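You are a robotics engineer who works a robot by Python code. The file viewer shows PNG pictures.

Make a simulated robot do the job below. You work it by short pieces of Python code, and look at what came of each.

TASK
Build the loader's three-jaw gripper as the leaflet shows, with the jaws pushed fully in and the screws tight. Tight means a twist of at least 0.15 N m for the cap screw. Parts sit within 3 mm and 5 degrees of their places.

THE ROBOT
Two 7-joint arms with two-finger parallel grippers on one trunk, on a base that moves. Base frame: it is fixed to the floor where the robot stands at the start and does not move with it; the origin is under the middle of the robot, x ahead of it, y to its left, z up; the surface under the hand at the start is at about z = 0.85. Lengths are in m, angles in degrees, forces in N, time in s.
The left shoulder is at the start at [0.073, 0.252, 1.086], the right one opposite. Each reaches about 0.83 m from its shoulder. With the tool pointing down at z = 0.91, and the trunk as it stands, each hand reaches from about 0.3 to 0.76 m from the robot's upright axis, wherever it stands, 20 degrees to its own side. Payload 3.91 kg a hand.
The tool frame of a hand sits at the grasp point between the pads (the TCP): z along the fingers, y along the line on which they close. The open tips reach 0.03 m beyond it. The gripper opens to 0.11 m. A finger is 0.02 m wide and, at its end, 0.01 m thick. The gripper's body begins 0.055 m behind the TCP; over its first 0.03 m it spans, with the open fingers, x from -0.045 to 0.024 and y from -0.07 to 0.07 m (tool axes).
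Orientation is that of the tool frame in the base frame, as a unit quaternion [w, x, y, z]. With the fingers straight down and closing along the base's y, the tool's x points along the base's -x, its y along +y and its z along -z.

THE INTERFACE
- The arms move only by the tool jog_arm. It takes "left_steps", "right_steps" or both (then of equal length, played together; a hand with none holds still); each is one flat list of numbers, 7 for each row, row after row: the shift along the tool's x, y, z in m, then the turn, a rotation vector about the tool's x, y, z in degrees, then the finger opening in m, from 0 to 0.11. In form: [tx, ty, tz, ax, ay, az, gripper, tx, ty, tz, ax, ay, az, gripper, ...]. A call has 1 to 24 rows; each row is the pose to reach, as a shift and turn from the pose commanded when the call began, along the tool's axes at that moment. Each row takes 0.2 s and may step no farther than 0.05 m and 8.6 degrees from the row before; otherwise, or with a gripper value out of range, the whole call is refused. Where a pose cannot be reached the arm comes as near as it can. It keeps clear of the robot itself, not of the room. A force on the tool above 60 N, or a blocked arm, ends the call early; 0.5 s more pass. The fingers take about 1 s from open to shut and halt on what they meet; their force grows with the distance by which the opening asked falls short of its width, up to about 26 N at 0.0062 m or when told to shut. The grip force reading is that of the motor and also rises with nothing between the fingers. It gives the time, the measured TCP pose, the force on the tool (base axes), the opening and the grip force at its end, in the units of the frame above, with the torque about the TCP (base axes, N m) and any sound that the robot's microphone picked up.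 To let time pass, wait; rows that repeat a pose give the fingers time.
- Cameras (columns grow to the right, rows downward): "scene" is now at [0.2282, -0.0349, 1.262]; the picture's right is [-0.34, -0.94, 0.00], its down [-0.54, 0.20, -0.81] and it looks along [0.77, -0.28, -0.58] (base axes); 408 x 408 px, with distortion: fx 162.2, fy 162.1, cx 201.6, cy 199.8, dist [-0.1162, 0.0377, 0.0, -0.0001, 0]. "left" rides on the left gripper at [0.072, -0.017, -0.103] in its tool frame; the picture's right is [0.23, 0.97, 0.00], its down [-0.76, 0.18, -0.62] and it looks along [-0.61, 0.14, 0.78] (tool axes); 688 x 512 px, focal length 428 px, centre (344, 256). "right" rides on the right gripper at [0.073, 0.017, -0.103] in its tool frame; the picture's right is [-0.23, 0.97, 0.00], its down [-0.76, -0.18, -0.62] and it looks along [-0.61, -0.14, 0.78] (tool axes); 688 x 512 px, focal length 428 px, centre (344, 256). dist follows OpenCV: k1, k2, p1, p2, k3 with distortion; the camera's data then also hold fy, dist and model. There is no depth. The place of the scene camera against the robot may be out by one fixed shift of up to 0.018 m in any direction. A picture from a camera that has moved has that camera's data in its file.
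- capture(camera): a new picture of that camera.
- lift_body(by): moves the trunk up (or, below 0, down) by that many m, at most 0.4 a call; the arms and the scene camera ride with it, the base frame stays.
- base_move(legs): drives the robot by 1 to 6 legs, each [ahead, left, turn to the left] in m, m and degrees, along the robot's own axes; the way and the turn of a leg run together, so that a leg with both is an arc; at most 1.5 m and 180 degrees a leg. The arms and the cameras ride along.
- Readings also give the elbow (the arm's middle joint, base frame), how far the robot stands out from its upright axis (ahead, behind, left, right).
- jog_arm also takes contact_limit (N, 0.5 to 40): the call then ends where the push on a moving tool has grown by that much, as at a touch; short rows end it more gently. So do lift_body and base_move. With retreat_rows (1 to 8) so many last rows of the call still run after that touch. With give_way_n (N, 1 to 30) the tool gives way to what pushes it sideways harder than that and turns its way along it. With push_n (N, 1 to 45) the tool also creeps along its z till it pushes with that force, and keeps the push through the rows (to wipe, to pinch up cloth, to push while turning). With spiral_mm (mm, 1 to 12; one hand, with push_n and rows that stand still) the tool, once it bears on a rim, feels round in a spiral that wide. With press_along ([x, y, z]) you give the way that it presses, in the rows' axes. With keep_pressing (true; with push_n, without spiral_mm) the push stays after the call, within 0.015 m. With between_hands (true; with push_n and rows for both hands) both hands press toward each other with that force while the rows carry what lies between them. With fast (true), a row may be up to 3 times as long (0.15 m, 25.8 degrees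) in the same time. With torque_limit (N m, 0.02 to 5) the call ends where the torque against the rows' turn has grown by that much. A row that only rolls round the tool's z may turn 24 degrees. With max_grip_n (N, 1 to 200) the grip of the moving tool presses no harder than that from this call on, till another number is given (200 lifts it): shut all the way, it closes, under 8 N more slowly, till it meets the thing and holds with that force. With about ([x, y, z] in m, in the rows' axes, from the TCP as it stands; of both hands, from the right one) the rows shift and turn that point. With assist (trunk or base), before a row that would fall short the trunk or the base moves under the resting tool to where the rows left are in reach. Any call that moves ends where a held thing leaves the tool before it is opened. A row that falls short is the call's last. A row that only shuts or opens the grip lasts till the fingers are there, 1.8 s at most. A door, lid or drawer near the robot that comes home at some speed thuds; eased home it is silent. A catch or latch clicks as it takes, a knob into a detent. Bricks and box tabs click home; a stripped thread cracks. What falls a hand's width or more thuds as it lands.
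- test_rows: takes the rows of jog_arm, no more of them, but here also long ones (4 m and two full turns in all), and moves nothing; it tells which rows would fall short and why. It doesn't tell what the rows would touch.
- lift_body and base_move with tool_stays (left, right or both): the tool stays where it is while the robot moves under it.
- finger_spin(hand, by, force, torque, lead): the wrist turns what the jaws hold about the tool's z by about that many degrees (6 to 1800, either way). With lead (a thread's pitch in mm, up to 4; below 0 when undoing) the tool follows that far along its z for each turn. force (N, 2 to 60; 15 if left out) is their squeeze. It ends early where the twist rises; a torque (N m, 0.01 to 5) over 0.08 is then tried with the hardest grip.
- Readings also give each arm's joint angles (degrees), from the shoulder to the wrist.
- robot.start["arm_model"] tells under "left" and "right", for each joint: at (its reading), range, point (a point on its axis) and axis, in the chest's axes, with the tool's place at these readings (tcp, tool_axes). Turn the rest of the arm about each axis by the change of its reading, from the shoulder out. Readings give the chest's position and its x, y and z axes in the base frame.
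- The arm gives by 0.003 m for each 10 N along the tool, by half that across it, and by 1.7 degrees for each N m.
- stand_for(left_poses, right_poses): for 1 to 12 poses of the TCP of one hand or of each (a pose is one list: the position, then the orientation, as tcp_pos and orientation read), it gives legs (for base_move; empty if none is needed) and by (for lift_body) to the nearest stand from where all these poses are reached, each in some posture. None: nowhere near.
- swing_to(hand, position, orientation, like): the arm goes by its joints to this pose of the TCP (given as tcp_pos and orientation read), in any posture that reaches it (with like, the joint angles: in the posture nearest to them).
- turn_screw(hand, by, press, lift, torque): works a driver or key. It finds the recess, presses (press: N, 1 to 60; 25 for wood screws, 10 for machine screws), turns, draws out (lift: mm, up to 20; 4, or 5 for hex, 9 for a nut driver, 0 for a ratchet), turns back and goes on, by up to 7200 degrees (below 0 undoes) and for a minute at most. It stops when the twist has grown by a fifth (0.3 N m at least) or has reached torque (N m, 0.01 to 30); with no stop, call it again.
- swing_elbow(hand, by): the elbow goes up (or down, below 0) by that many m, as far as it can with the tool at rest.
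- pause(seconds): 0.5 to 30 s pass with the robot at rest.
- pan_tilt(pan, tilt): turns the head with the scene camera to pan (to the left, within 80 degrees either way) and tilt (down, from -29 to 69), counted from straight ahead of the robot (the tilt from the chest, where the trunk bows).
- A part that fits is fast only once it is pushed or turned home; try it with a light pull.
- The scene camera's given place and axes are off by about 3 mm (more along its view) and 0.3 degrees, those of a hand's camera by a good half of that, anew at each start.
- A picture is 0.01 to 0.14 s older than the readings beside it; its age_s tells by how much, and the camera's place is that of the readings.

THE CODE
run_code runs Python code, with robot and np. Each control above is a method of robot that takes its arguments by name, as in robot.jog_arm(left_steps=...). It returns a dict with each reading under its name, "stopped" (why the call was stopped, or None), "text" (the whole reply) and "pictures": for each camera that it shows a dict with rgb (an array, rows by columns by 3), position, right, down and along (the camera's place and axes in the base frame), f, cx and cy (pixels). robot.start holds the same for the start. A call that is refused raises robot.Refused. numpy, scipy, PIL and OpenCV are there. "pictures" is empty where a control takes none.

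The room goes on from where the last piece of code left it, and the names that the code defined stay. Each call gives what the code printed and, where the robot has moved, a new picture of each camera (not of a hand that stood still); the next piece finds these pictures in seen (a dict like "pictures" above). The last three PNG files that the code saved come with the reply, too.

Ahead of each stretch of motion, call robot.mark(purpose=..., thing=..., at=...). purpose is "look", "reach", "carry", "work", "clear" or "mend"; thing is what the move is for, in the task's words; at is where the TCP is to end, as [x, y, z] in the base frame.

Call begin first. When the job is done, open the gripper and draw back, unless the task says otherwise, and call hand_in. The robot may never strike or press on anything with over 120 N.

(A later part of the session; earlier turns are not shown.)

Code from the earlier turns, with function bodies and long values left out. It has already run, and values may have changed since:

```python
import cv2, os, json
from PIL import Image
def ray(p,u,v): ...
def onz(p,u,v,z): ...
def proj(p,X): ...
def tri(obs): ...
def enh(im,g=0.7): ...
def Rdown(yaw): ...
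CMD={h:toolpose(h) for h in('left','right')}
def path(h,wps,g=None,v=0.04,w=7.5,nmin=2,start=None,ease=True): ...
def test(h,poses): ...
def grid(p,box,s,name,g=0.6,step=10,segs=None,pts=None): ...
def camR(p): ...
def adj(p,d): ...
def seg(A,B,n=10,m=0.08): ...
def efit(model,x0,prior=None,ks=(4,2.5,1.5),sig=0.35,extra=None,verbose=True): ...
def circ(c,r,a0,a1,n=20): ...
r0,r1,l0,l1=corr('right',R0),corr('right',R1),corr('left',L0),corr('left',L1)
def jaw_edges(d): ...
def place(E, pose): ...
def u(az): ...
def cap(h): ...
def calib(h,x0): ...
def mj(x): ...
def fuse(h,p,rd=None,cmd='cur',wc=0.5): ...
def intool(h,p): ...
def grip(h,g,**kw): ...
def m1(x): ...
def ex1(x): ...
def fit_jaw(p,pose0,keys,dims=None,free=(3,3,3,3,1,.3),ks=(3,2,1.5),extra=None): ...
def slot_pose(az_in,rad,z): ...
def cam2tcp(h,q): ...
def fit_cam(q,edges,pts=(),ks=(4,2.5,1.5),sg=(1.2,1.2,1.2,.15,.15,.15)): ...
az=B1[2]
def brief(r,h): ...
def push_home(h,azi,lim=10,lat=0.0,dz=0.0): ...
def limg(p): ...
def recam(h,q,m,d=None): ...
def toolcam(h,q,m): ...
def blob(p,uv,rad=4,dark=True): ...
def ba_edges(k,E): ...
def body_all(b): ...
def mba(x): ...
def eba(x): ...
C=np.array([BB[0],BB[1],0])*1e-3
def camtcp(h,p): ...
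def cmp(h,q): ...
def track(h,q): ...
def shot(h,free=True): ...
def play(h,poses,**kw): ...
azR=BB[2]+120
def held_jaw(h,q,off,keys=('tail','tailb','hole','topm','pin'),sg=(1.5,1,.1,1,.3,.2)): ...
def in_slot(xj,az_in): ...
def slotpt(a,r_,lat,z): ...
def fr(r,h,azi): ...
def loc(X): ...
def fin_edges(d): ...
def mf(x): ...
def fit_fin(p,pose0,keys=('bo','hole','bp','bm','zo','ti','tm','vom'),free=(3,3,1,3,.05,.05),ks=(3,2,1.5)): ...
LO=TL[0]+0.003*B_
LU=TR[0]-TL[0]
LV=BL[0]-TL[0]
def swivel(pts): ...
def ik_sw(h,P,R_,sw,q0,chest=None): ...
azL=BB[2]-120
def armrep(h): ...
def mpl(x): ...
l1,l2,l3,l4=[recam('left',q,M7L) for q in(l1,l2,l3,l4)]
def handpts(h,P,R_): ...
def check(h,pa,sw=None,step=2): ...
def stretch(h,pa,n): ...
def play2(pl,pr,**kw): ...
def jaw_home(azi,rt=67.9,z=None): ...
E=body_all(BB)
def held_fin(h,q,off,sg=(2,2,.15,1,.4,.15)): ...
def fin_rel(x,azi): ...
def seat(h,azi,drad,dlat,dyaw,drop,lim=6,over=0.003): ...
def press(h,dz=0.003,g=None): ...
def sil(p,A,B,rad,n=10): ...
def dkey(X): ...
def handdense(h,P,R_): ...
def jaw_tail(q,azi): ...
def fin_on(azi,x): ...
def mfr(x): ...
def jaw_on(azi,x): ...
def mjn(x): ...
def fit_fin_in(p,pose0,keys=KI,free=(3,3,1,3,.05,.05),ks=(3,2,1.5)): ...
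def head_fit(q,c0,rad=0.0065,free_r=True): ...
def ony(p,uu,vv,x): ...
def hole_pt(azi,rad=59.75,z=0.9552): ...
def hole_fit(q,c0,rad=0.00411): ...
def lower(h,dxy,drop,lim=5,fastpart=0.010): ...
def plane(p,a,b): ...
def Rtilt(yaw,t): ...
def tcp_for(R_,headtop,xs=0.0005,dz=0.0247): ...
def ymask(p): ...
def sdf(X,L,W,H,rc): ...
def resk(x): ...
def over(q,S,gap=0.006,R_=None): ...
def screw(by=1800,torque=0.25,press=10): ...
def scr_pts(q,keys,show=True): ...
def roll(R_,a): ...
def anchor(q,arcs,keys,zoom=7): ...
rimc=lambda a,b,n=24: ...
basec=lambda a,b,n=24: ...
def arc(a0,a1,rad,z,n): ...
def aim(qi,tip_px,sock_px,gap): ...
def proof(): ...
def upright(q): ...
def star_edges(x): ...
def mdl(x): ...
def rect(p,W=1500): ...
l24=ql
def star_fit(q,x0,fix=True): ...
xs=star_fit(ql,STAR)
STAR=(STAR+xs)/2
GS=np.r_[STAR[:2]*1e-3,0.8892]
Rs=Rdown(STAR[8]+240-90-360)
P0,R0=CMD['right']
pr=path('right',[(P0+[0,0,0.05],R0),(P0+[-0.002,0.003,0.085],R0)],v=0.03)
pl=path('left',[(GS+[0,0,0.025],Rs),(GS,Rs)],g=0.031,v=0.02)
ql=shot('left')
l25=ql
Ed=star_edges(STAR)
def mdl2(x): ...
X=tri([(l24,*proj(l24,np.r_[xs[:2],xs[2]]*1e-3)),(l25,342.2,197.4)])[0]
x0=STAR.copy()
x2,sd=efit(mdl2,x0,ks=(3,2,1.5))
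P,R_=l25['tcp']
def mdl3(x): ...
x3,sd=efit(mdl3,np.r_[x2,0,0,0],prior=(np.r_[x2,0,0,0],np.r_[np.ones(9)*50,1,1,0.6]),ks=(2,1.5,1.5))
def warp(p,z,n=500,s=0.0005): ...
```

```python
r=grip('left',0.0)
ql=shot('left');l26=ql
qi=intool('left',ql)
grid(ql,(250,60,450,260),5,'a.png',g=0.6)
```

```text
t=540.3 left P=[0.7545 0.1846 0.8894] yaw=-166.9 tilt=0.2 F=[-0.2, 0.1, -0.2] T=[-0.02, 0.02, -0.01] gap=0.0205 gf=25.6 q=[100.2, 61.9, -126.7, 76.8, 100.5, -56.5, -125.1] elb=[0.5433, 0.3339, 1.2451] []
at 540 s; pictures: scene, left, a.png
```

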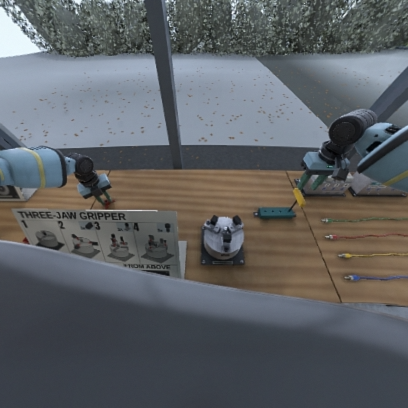

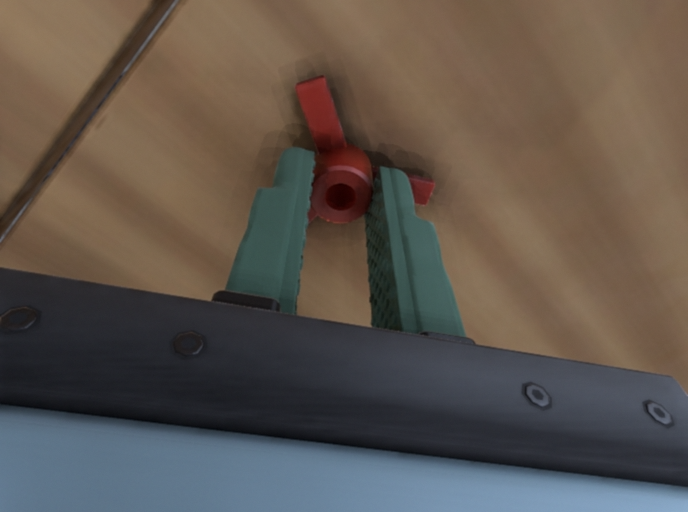

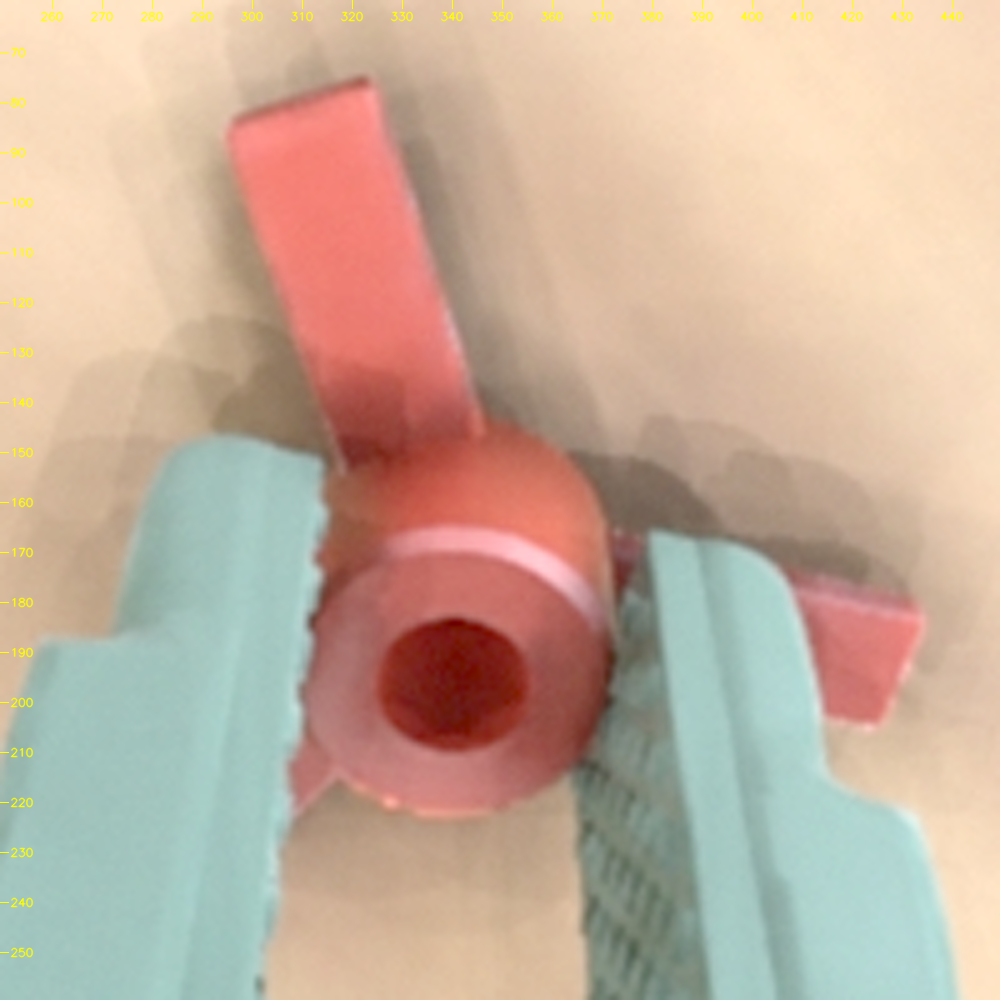

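```python
o,d=ray(qi,340.4,196.4);print('on y=0:',(o+d*(0-o[1])/d[1])*1e3,[np.round(onz(qi,340.4,196.4,z)*1e3,2) for z in(0.017,0.019,0.021)])
P,R_=ql['tcp']
x4=STAR.copy();x4[:3]=onz(ql,340.4,196.4,STAR[2]*1e-3)*1e3
def mdl4(x):
    xx=x4.copy();xx[[0,1,8]]=x;Ed=star_edges(xx);return [(ql,Ed[k]) for k in('bore','s01','s0-1')]
x,sd=efit(mdl4,x4[[0,1,8]],ks=(3,1.5));print(x,sd)
yaw_now=np.degrees(np.arctan2(-R_[1,0],-R_[0,0]));print(yaw_now)
HUB=R_.T@(np.r_[x[:2],x4[2]]*1e-3-P);print(HUB)
yP=yaw_now+(-21.27-x[2]);Rp=Rdown(yP);print(yP+360)
P0,R0=CMD['left']
Pp=np.r_[C[:2],1.052]-Rp@np.r_[HUB[:2],0]
pl=path('left',[(P0+[0,0,0.05],R0),([0.735,0.08,1.01],Rdown(yaw_now-12)),([0.64,-0.10,1.07],Rdown(yaw_now-34)),([0.50,-0.195,1.085],Rdown(yaw_now-55)),(Pp+[0.02,0,0.017],Rdown(yP+1)),(Pp,Rp)],v=0.045)
print(len(pl));check('left',pl);test('left',pl)
for p in pl[-6:]: print(np.round(p[0],4))
```

```text
on y=0: [ 0.0719  0.     21.2638] [array([ 2.55, -0.56, 17.  ]), array([ 1.39, -0.3 , 19.  ]), array([ 0.23, -0.03, 21.  ])]
edge res: -0.0/23 0.2/10 -0.3/10
[754.6571 185.4127  42.5712] [0.0406 0.044  0.1168]
-166.90858406200672
[ 0.0012 -0.0003  0.0191]
129.25018453673437
18
arm axis to leaflet [0.13  0.171 0.201 0.223 0.229 0.232 0.216 0.198 0.177] 
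hand to leaflet [0.149 0.154 0.168 0.171 0.165 0.137 0.102 0.067 0.051] 
j7 [-125. -124. -124. -122. -121. -121. -119. -114. -109.]
test: every row is in reach
[ 0.5572 -0.1678  1.0823]
[ 0.5214 -0.1866  1.0846]
[ 0.4853 -0.1998  1.0843]
[ 0.4461 -0.2104  1.0774]
[ 0.4112 -0.2134  1.0637]
[ 0.3996 -0.2134  1.052 ]
at 540 s; pictures: scene
```

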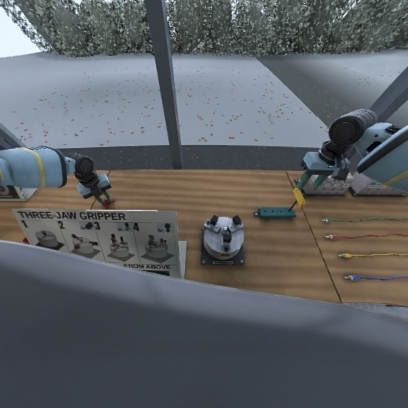

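```python
robot.mark(purpose='carry',thing='red star',at=[float(C[0]),float(C[1]),0.998])
r=play('left',pl);armrep('left')
ql=shot('left');l27=ql;print(ql['tcp'][0],Pp)
PT=np.r_[C[:2],0.9766]
segs=[rimc(0,360,90),circ(PT,0.0047,0,360,24)]
for a in(az,azR,azL):
    F_=fin_on(a,[68.6,0,943.7,0]);segs+=[F_[k] for k in('bo','bi','bp','bm','pinh')]
grid(ql,(190,0,510,280),4,'a.png',g=0.6,segs=segs)
```

```text
t=544.3 left P=[ 0.4002 -0.216   1.0529] yaw=129.3 tilt=0.5 F=[-0.8, -0.3, -0.1] T=[0.04, 0.0, -0.02] gap=0.0205 gf=25.8 q=[112.0, 10.6, -106.3, 107.3, 99.4, -72.8, -106.8] elb=[0.5419, 0.0468, 1.3267] []
left swivel 19 arm-to-leaflet 0.167
[ 0.3997 -0.215   1.0526] [ 0.3996 -0.2134  1.052 ]
at 544 s; pictures: scene, left, a.png
```

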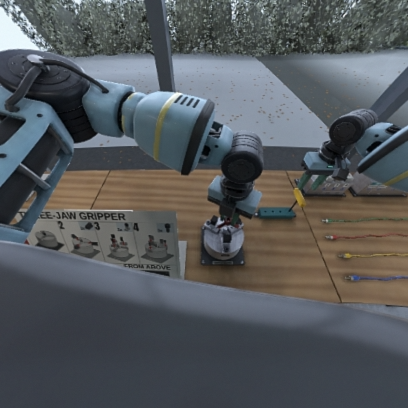

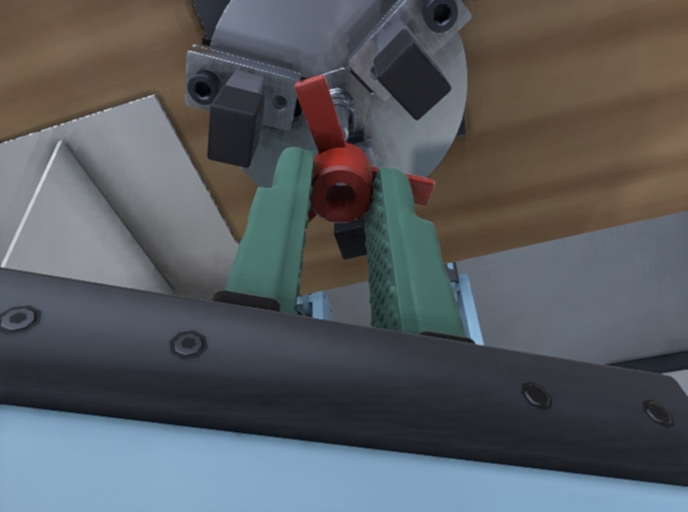

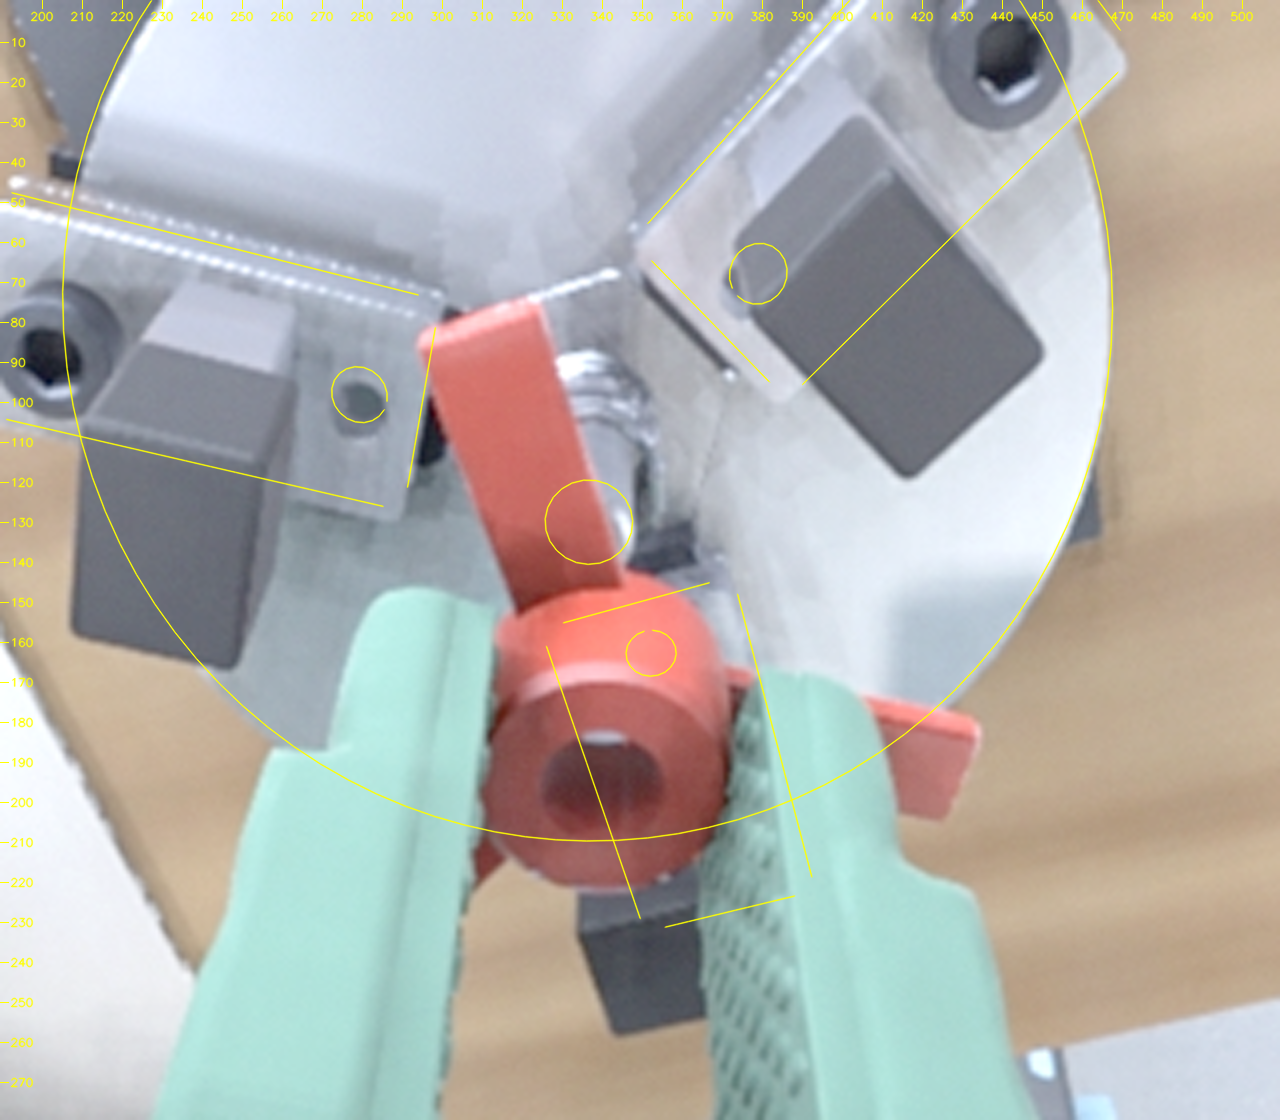

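```python
FL_=fin_on(azL,[68.6,0,943.7,0]);FR_=fin_on(azR,[68.6,0,943.7,0])
q0=adj(ql,np.zeros(6))
pts=[(hole_pt(azL,27.07),np.array([279.3,101.8])),(hole_pt(azR,59.75,0.9632),np.array([441.0,13.5])),(hole_pt(azL,59.75,0.9632),np.array([201.8,89.3]))]
q1=fit_cam(ql,[rimc(205,258)],pts=pts,ks=(5,3))
arcs=[rimc(198,262,30),rimc(-2,22,12),rimc(84,98,6)]
qq=fit_cam(q1,arcs+[FL_['pinh'],FL_['tp'],FL_['tm'],FL_['to'],FR_['tp'],FR_['tm'],FR_['to'],FR_['ti']],ks=(2.5,1.5))
segs=arcs+[circ(PT,0.0047,0,360,24)]
for a in(az,azR,azL):
    F_=fin_on(a,[68.6,0,943.7,0]);segs+=[F_[k] for k in('bo','bi','bp','bm','pinh','to','ti','tp','tm')]
grid(qq,(180,0,500,280),4,'a.png',g=0.6,segs=segs)
qi=intool('left',ql)
Rt=camR(qq)@camR(qi).T;Pt=qq['position']-Rt@qi['position'];print(Pt,ql['tcp'][0],np.degrees(Rt[:2,2]))
HB=onz(qi,340.2,195.6,0.0202);print(HB*1e3)
Hw=Pt+Rt@(HB+[0,0,0.0175]);print('bore bottom',Hw,(PT-Hw)*1e3)
a=onz(qi,309.3,81.5,0.0345);v=Rt@(a-np.r_[HB[:2],0.0345]);print('arm az',np.degrees(np.arctan2(v[1],v[0])))
```

```text
edge res: 0.0/24
cam [ 0.1273 -0.6768 -0.0218  0.1991  0.0153  0.0111] [0.4562 0.4259 0.2783 0.1151 0.1099 0.096 ]
edge res: -0.0/30 0.0/7 0.0/5 -0.0/20 -0.3/8 0.5/8 1.3/12 -0.5/8 0.6/8 0.3/7 -0.1/12
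cam [ 1.977   0.0125 -0.4244  0.0281 -0.4183 -0.2601] [0.1305 0.1361 0.1051 0.0459 0.0399 0.0464]
[ 0.3999 -0.2167  1.0523] [ 0.3997 -0.215   1.0526] [ 0.1726 -0.0449]
[ 0.9691 -0.2705 20.2   ]
bore bottom [ 0.4009 -0.2173  1.0146] [ -0.3248   3.1971 -37.9977]
arm az -21.054161837822416
at 544 s; pictures: a.png
```

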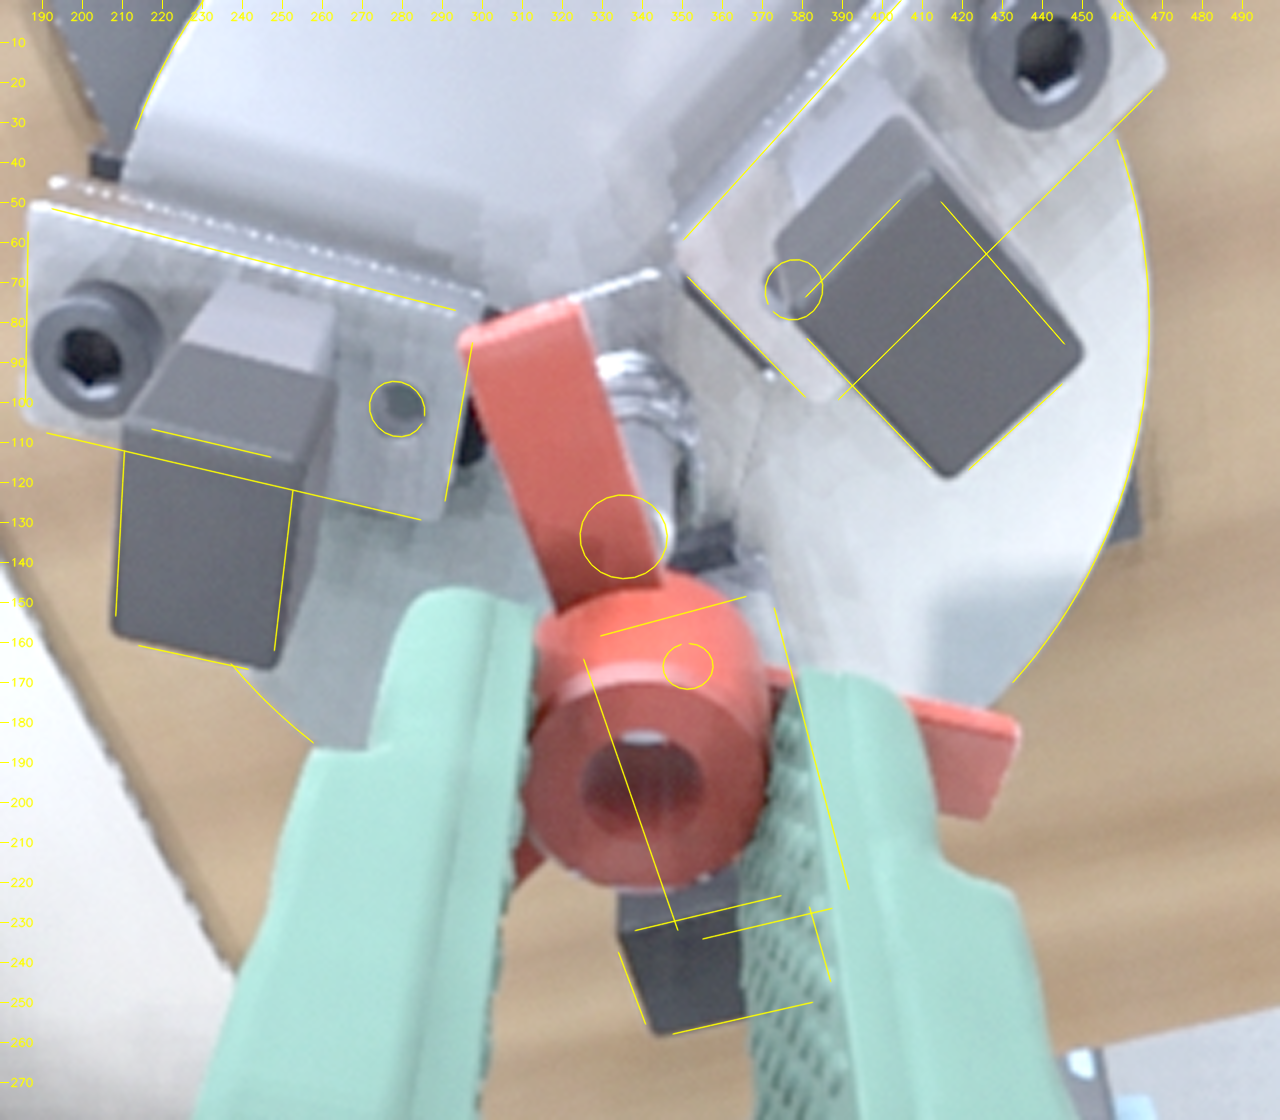

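```python
o,d=ray(qi,340.5,185.3);X=o+d*(HB[0]-0.005-o[0])/d[0];print('bore bottom far edge',X*1e3)
def hand_from(qq,qi):
    Rt=camR(qq)@camR(qi).T;return qq['position']-Rt@qi['position'],Rt
offs=[]
for qx in(q1,qq):
    Pt,Rt=hand_from(qx,qi);Hw=Pt+Rt@(HB+[0,0,0.0165]);offs.append(PT-Hw);print((PT-Hw)*1e3,np.degrees(Rt[:2,2]))
d=np.mean(offs,0);P0,R0=CMD['left']
d[2]+=0.006
poses=[(P0+d*[.8,.8,.25],R0,0.0),(P0+d*[1,1,.7],R0,0.0),(P0+d,R0,0.0)]
r=play('left',poses)
ql=shot('left');l28=ql;print(ql['tcp'][0],P0+d)
segs=[rimc(0,360,90),circ(PT,0.0047,0,360,24)]
for a in(az,azR,azL):
    F_=fin_on(a,[68.6,0,943.7,0]);segs+=[F_[k] for k in('bo','bi','bp','bm','pinh','to','ti','tp','tm')]
grid(ql,(160,0,520,300),3.5,'a.png',g=0.6,segs=segs)
```

```text
bore bottom far edge [-4.0309  0.9312 36.1096]
[ -0.5039   2.4237 -38.6695] [-0.1471 -0.4162]
[ -0.3218   3.1963 -38.9977] [ 0.1726 -0.0449]
t=545.4 left P=[ 0.3997 -0.2122  1.0176] yaw=129.3 tilt=0.3 F=[-0.4, -0.8, -0.4] T=[0.0, 0.0, 0.01] gap=0.0205 gf=25.6 q=[109.0, 9.9, -109.5, 107.3, 95.8, -70.2, -105.6] elb=[0.5421, 0.0447, 1.3116] []
[ 0.3993 -0.2114  1.0189] [ 0.3992 -0.2111  1.0194]
at 545 s; pictures: scene, left, a.png
```

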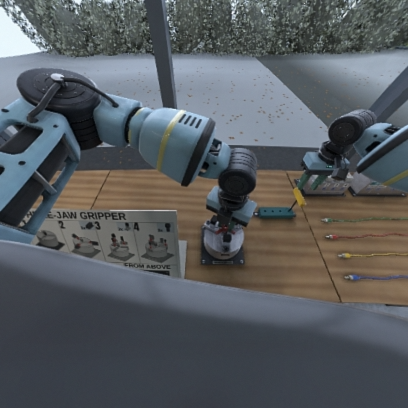

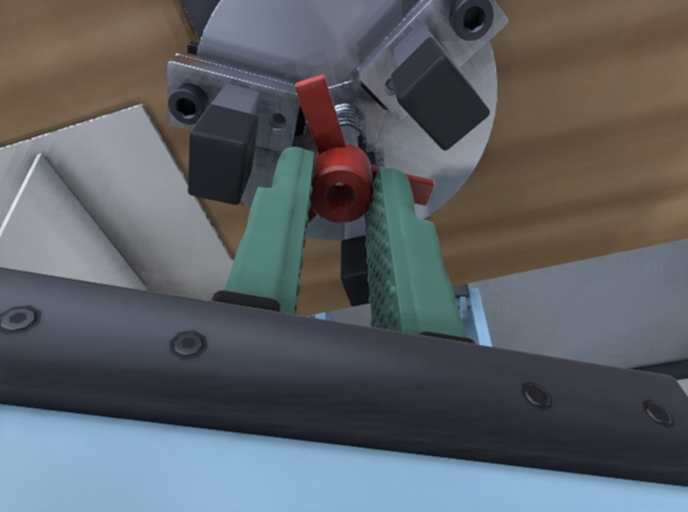

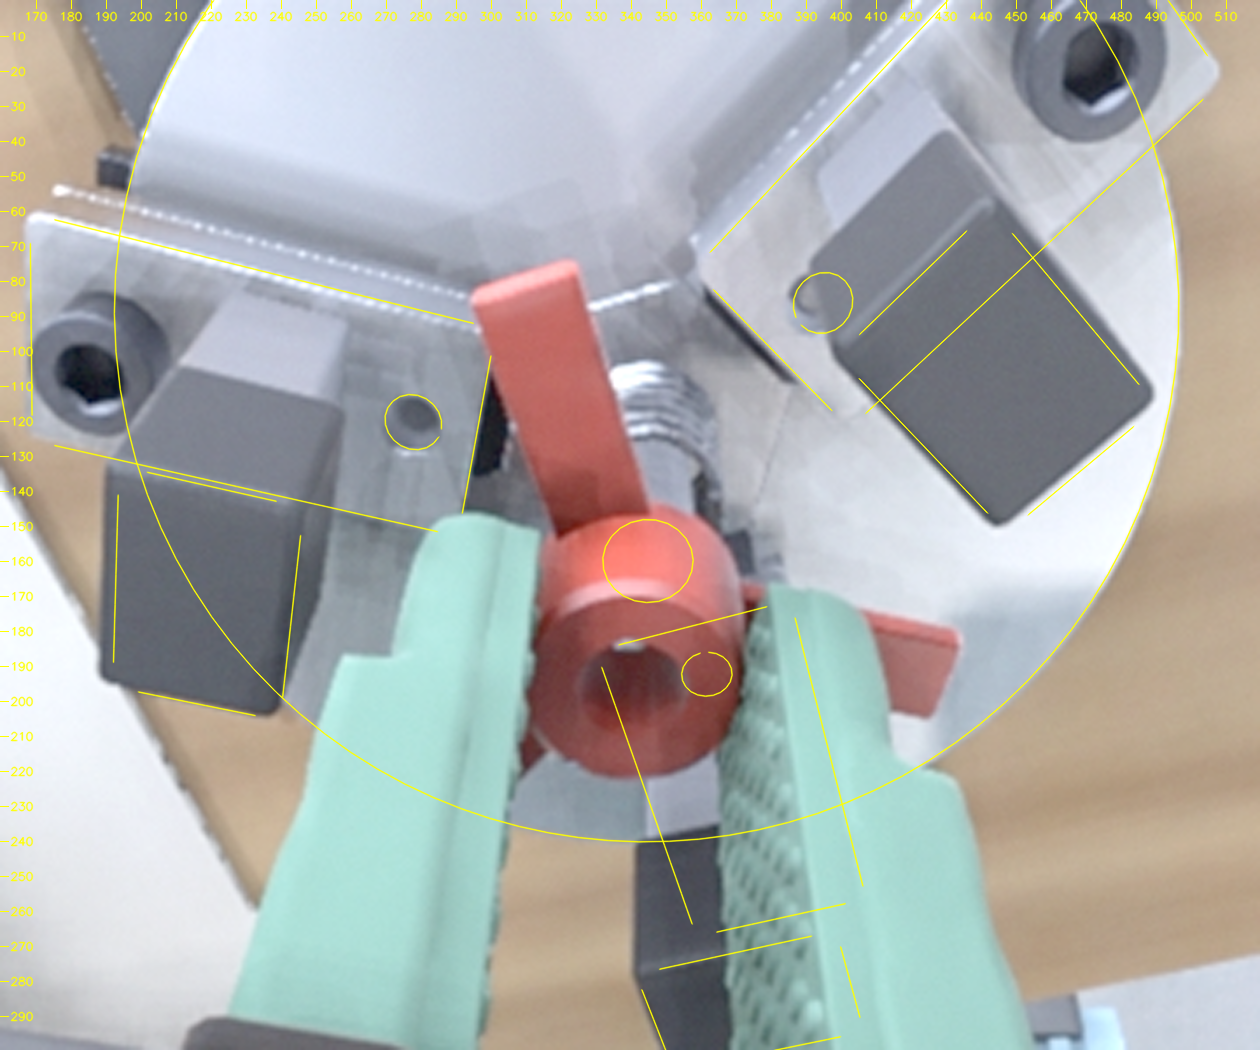

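```python
arcs=[rimc(198,262,30),rimc(-2,22,12),rimc(135,150,8),rimc(84,100,6)]
qq=fit_cam(ql,arcs+[FL_['bp'][4:],FR_['bi']],ks=(2.5,1.5),sg=(1,1,0.7,.12,.12,.12))
qi=intool('left',ql)
Pt,Rt=hand_from(qq,qi);Hw=Pt+Rt@(HB+[0,0,0.016]);print(Pt,np.degrees(Rt[:2,2]),(PT-Hw)*1e3,'tool',Rt.T@(PT-Hw)*1e3)
post=[seg(np.r_[C[:2],0.96]+s*0.0048*u(232),PT+s*0.0048*u(232),2,0) for s in(1,-1)]
grid(qq,(300,90,390,230),8,'a.png',g=0.6,segs=[circ(PT,0.0048,0,360,24),(circ(Hw,0.005,0,360,24),(0,255,0)),(circ(Hw,0.0104,0,360,24),(0,255,0))]+post+[circ(np.r_[C[:2],0.945],0.0078,0,360,24)])
```

```text
edge res: -0.0/30 -0.1/7 0.4/5 0.8/3 -0.5/12 0.0/10
cam [ 0.3524 -1.5076  0.1931 -0.3106 -0.1516  0.1716] [0.33   0.26   0.1046 0.076  0.0979 0.0651]
[ 0.3997 -0.2117  1.0182] [-0.366   0.3475] [ 0.2696 -2.0816 -5.3648] tool [1.8327 1.0969 5.3503]
at 545 s; pictures: a.png
```

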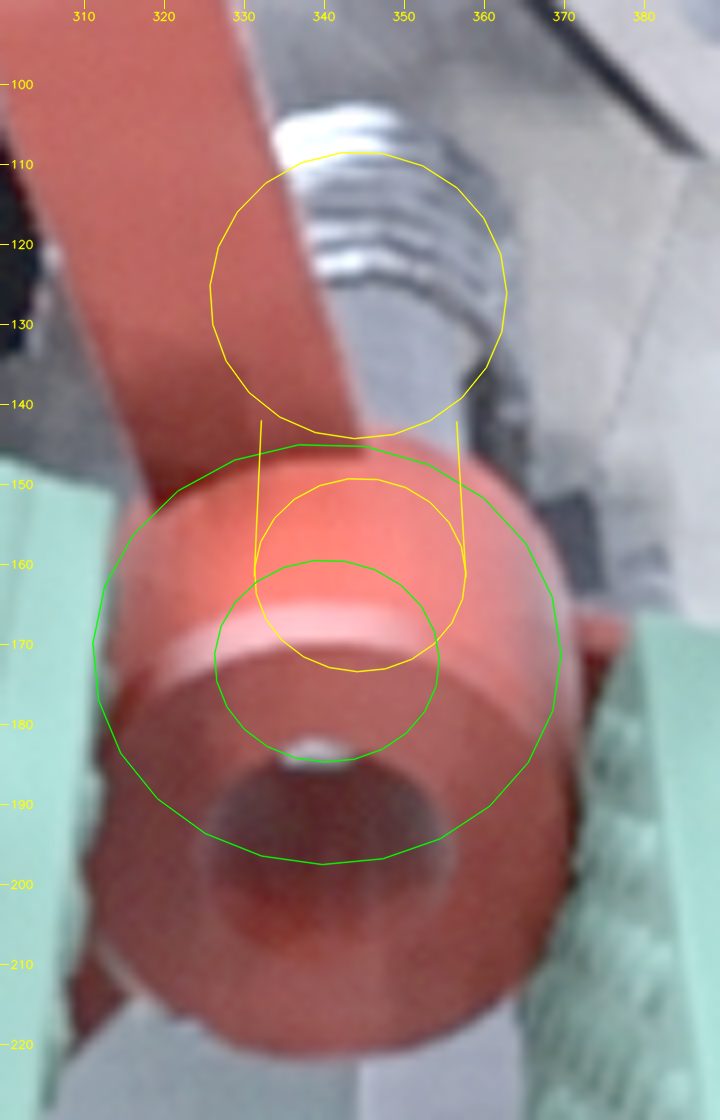

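```python
d=np.r_[(PT-Hw)[:2],0]*0.95;P0,R0=CMD['left'];z0=ql['tcp'][0][2]
poses=[(P0+d-[0,0,0.001],R0,0.0)]+[(P0+d-[0,0,s],R0,0.0) for s in(0.003,0.006,0.010,0.014,0.018,0.021,0.024,0.027,0.030)]
r=play('left',poses,contact_limit=5);print('dropped %.1f'%((z0-r['left_tcp_pos'][2])*1e3))
ql=shot('left',free=False);l29=ql;print(ql['tcp'][0])
grid(ql,(270,60,440,240),6,'a.png',g=0.6)
```

```text
t=547.2 left P=[ 0.4005 -0.2138  1.0039] yaw=129.3 tilt=0.3 F=[0.7, 0.6, 0.8] T=[-0.03, 0.02, 0.0] gap=0.0205 gf=26.2 q=[107.4, 9.4, -110.4, 106.2, 94.2, -69.5, -105.8] elb=[0.5428, 0.0391, 1.2985] ['heard: snap', "stopped in row 7 (left hand): the force on the tool changed by as much as was asked; the commanded pose now lies on the row's line, as far along as the tool got"]
  cmd now [ 0.3995 -0.2131  1.0039]
dropped 15.0
[ 0.4002 -0.2143  1.0049]
at 547 s; pictures: scene, left, a.png
```

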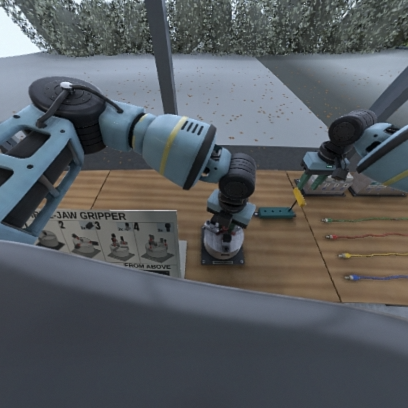

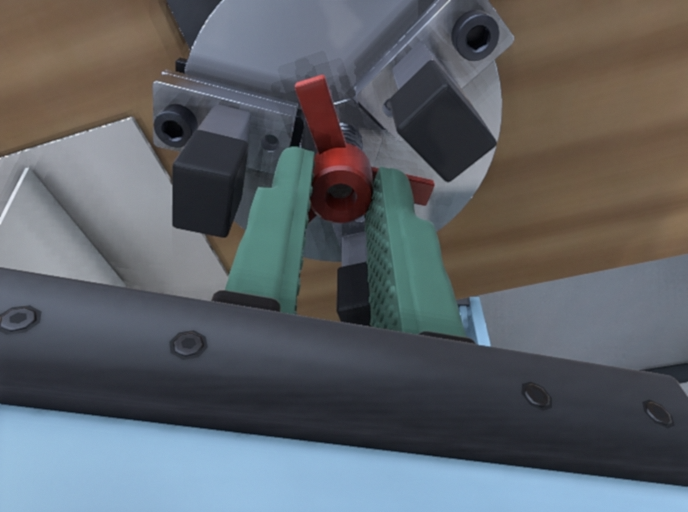

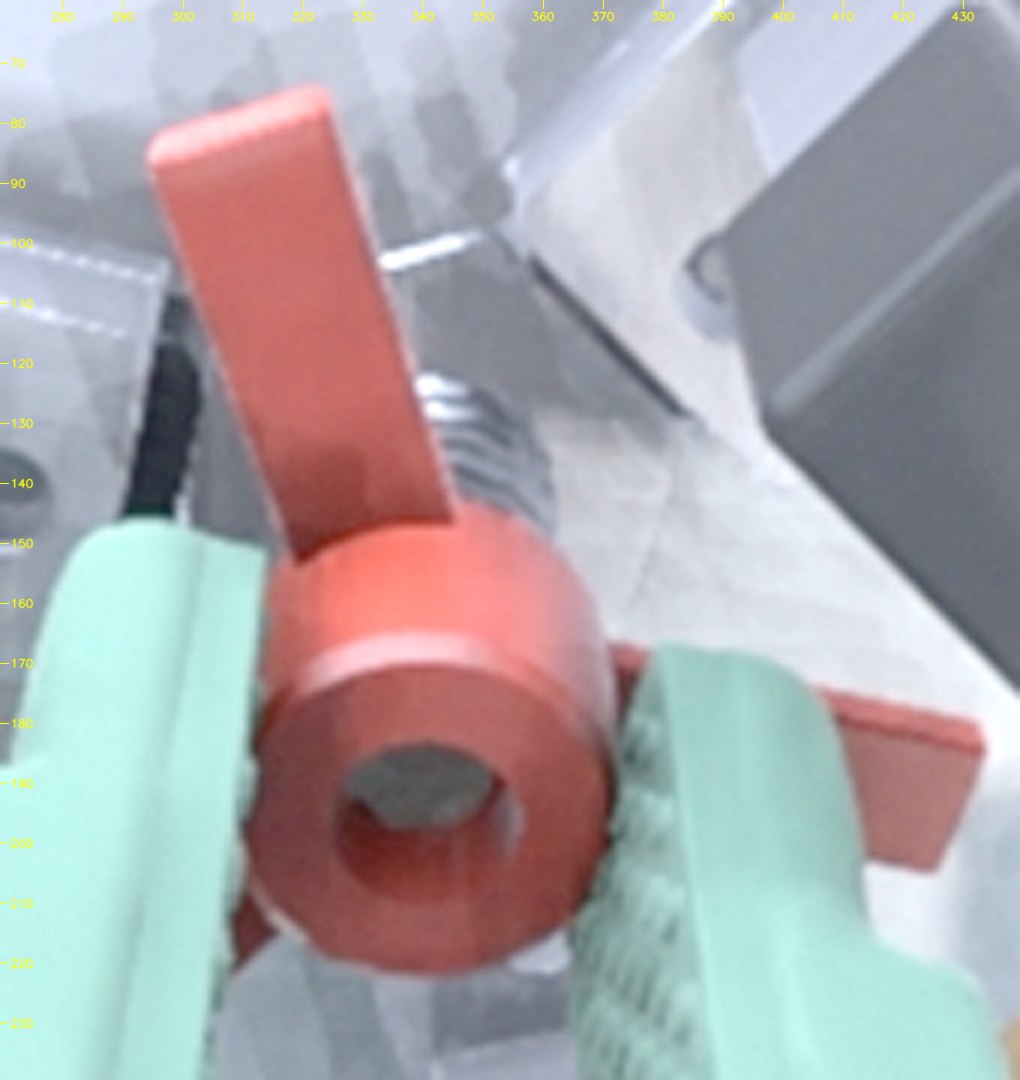

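```python
robot.mark(purpose='work',thing='red star',at=[float(C[0]),float(C[1]),0.996])
P0,R0=CMD['left'];z1=r['left_tcp_pos'][2]
poses=[(P0-[0,0,s],R0,0.0) for s in(0.002,0.004,0.006,0.008,0.010,0.012)]
r=play('left',poses,contact_limit=12);print('dropped %.1f'%((z1-r['left_tcp_pos'][2])*1e3))
ql=shot('left',free=False);l30=ql;print(ql['tcp'][0])
grid(ql,(270,60,440,240),6,'a.png',g=0.6)
```

```text
t=548.6 left P=[ 0.4009 -0.2137  1.0036] yaw=129.3 tilt=0.2 F=[-0.8, -0.3, -3.0] T=[-0.06, 0.0, 0.0] gap=0.0205 gf=26.2 q=[107.2, 9.5, -110.3, 106.4, 93.7, -69.5, -105.5] elb=[0.542, 0.0355, 1.2994] ["stopped in row 4 (left hand): the force on the tool changed by as much as was asked; the commanded pose now lies on the row's line, as far along as the tool got"]
  cmd now [ 0.3995 -0.2131  1.0036]
dropped 0.3
[ 0.4    -0.2136  1.0035]
at 549 s; pictures: scene, a.png
```

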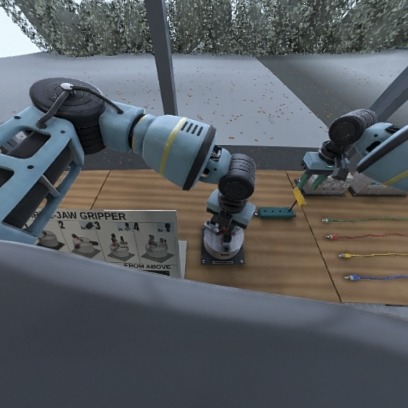

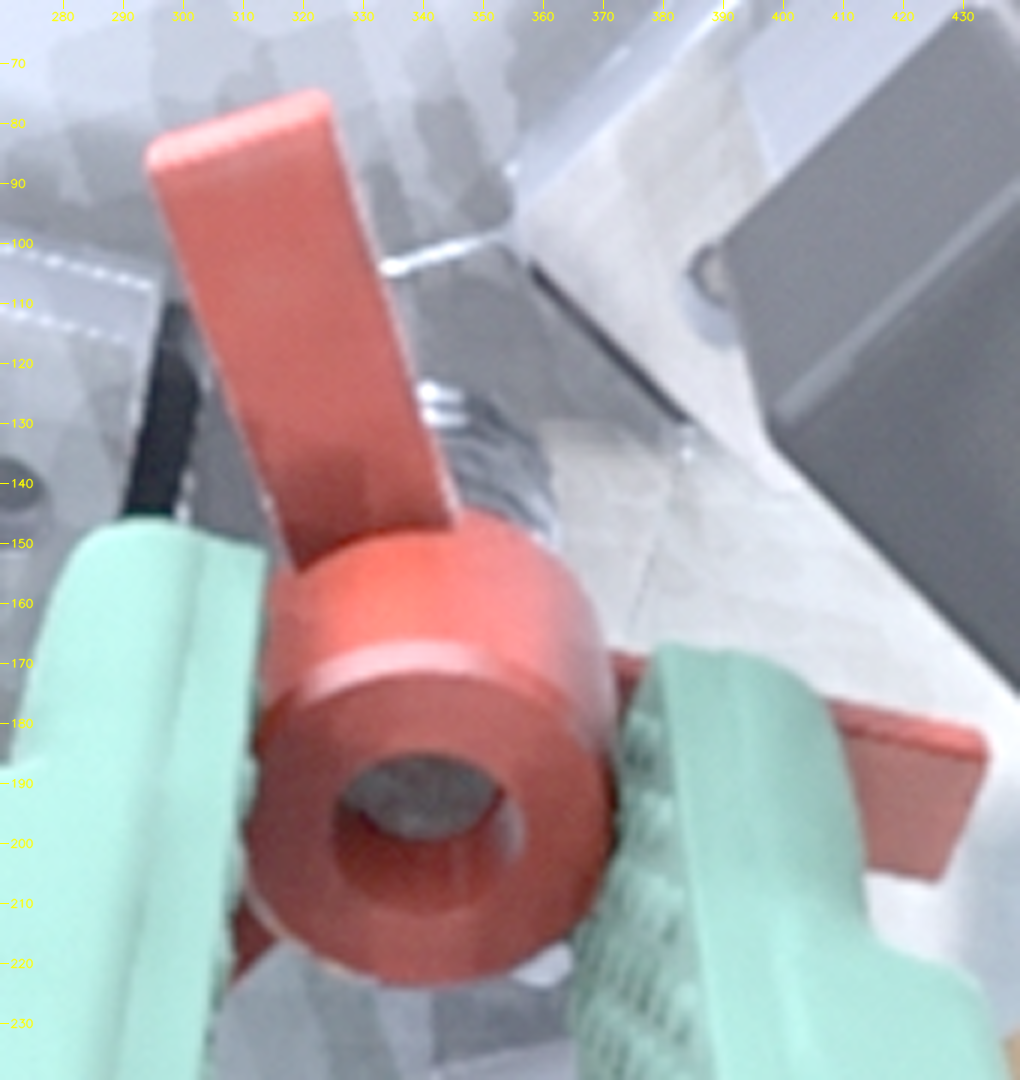

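```python
def rect2(p,a0,a1,b0,b1,s):
    W=int((a1-a0)*s);H=int((b1-b0)*s)
    W0=1400;H0=int(W0*np.linalg.norm(LV)/np.linalg.norm(LU))
    a,b=np.meshgrid(-.03+1.06*np.linspace(a0,a1,W)/(W0-1),-.03+1.06*np.linspace(b0,b1,H)/(H0-1))
    X=LO+a[...,None]*LU+b[...,None]*LV
    uv=proj(p,X.reshape(-1,3)).reshape(H,W,2).astype(np.float32)
    return cv2.remap(enh(p['rgb'],0.8),uv[...,0],uv[...,1],cv2.INTER_CUBIC)
im=rect2(l0,420,820,540,910,3);Image.fromarray(im).save('a.png');FIN=im
Image.fromarray(rect2(l1,420,820,540,910,3)).save('b.png')
```

```text
at 549 s; pictures: a.png, b.png
```

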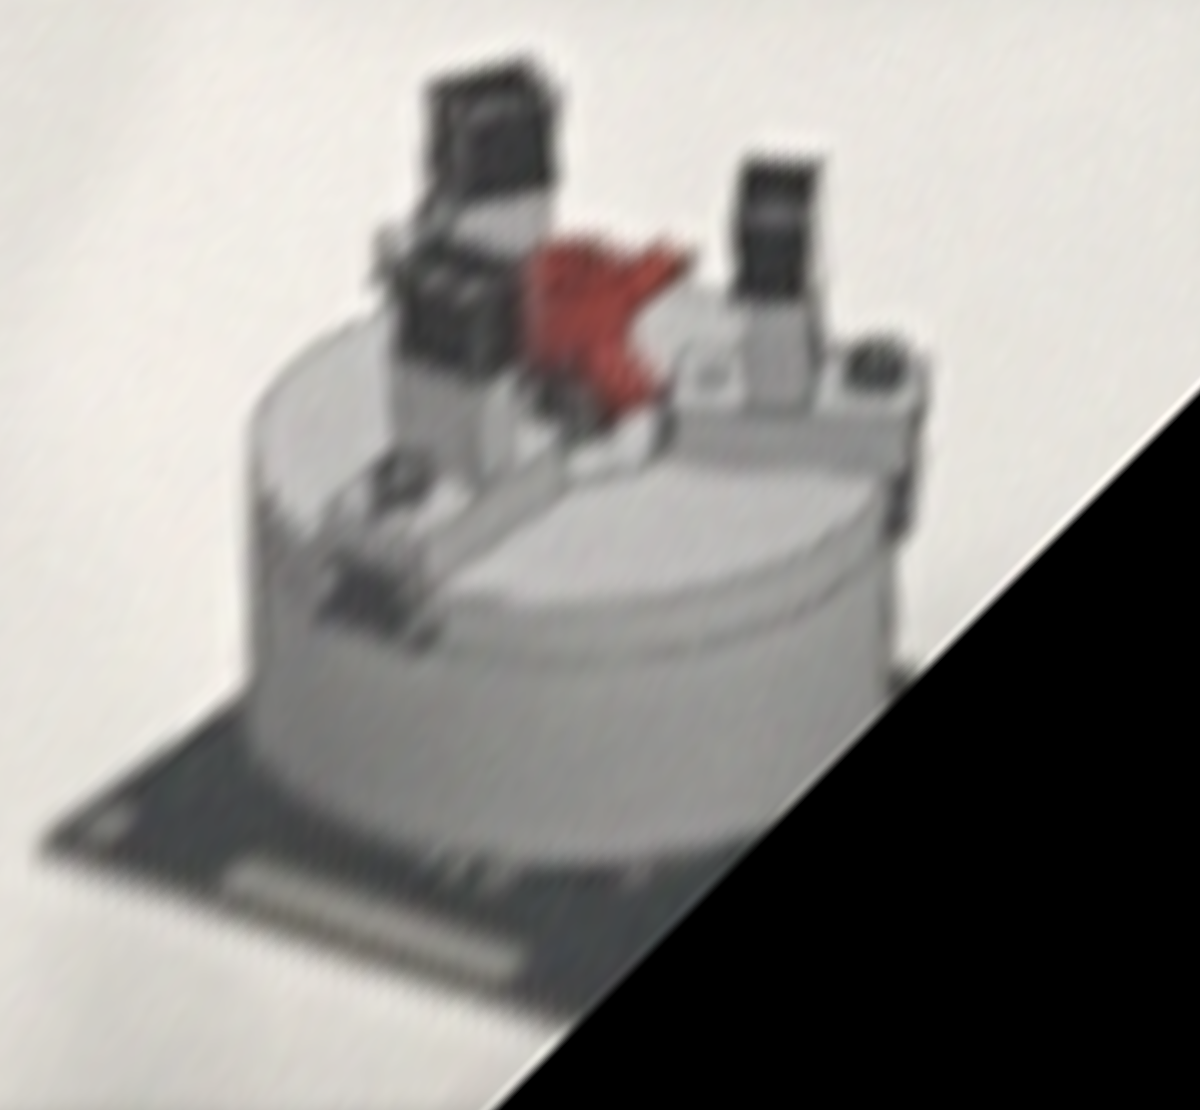

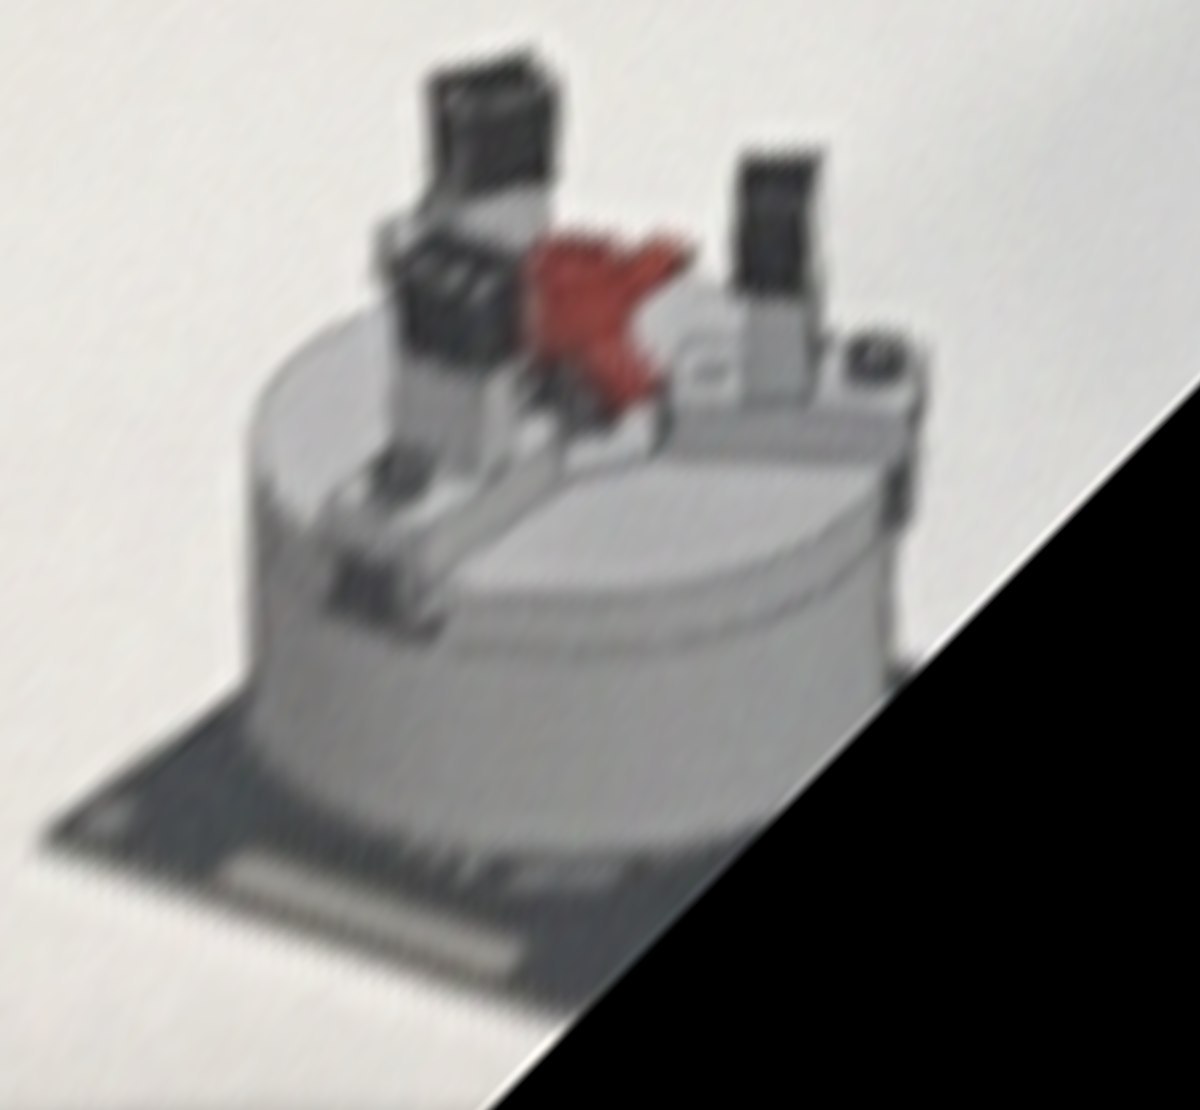

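```python
Pw=np.array([hole_pt(azL,39.5,1.003),hole_pt(azR,39.5,1.003),hole_pt(az,39.5,1.003),hole_pt(azR,59.75,0.9632),hole_pt(az,59.75,0.9632),hole_pt(azR,27.1,0.9552),E['scr']['NL'],np.r_[C[:2],0.9396]])
px=np.array([(490,86),(780,185),(458,272),(877,357),(402,462),(712,372),(115,820),(570,440)],float)
M=np.c_[(Pw-np.r_[C[:2],0.96])*1e3,np.ones(len(Pw))];Aff,*_=np.linalg.lstsq(M,px,rcond=None);print(np.round(M@Aff-px,1),Aff)
for nm,p,uv in(('hub top',np.zeros(2),(575,262)),('arm far',33.4*u(-21.3)[:2],(678,252)),('arm near',33.4*u(218.7)[:2],(640,402))):
    b=np.r_[p,0,1]@Aff;z=(uv[1]-b[1])/Aff[2,1];print(nm,'z=%.1f'%(960+z),'du',round(uv[0]-b[0]-z*Aff[2,0],1))
P,R_=l29['tcp'];print('now: hub top',P[2]-0.0202,'arms',P[2]-0.0345)
```

```text
[[ 0.   2. ]
 [-5.7  0.7]
 [ 2.1 -8.2]
 [ 0.2 -5.2]
 [-0.1  7.8]
 [ 0.4  7. ]
 [-2.7 -2.2]
 [ 5.7 -1.8]] [[  1.2     -2.5139]
 [ -4.9269  -0.5545]
 [ -0.0151  -4.0866]
 [575.4169 354.8588]]
hub top z=982.7 du -0.1
arm far z=967.7 du 5.6
arm near z=967.3 du -6.9
now: hub top 0.9846507777952282 arms 0.9703507777952283
at 549 s; pictures: none, as the robot has not moved
```

```python
Pe=np.r_[C[:2],1.105]+0.045*u(309)
robot.mark(purpose='clear',thing='red star',at=[float(x) for x in Pe])
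r=grip('left',0.027)
P0,R0=CMD['left']
pl=[(P0+[0,0,s],R0,0.027) for s in(0.012,0.032,0.055)]
pl+=path('left',[(P0+0.015*u(309)+[0,0,0.082],R0),(Pe,R0)],g=0.08,start=pl[-1][:2],v=0.03)
check('left',pl,step=1)
r=play('left',pl);armrep('left')
ql=shot('left');l31=ql;print(ql['tcp'][0])
grid(ql,(200,20,500,300),4,'a.png',g=0.7)
```

```text
t=549.2 left P=[ 0.3997 -0.2141  1.0047] yaw=129.3 tilt=0.2 F=[-0.5, -0.1, -0.2] T=[0.02, 0.0, -0.02] gap=0.0268 gf=0.0 q=[107.2, 9.5, -110.2, 106.5, 93.8, -69.6, -105.4] elb=[0.5421, 0.0394, 1.2993] []
arm axis to leaflet [0.138 0.154 0.172 0.184 0.201 0.214 0.215] 
hand to leaflet [0.05  0.052 0.049 0.057 0.074 0.095 0.104] 
j7 [-106. -106. -107. -108. -111. -114. -116.]
t=551.0 left P=[ 0.4292 -0.2509  1.1048] yaw=129.3 tilt=0.1 F=[-0.2, -0.5, -0.4] T=[-0.01, 0.03, 0.0] gap=0.0799 gf=0.0 q=[113.6, 8.5, -101.2, 95.9, 104.8, -79.8, -115.7] elb=[0.5311, 0.0377, 1.3439] []
left swivel 17 arm-to-leaflet 0.210
[ 0.4289 -0.251   1.1058]
at 551 s; pictures: scene, left, a.png
```

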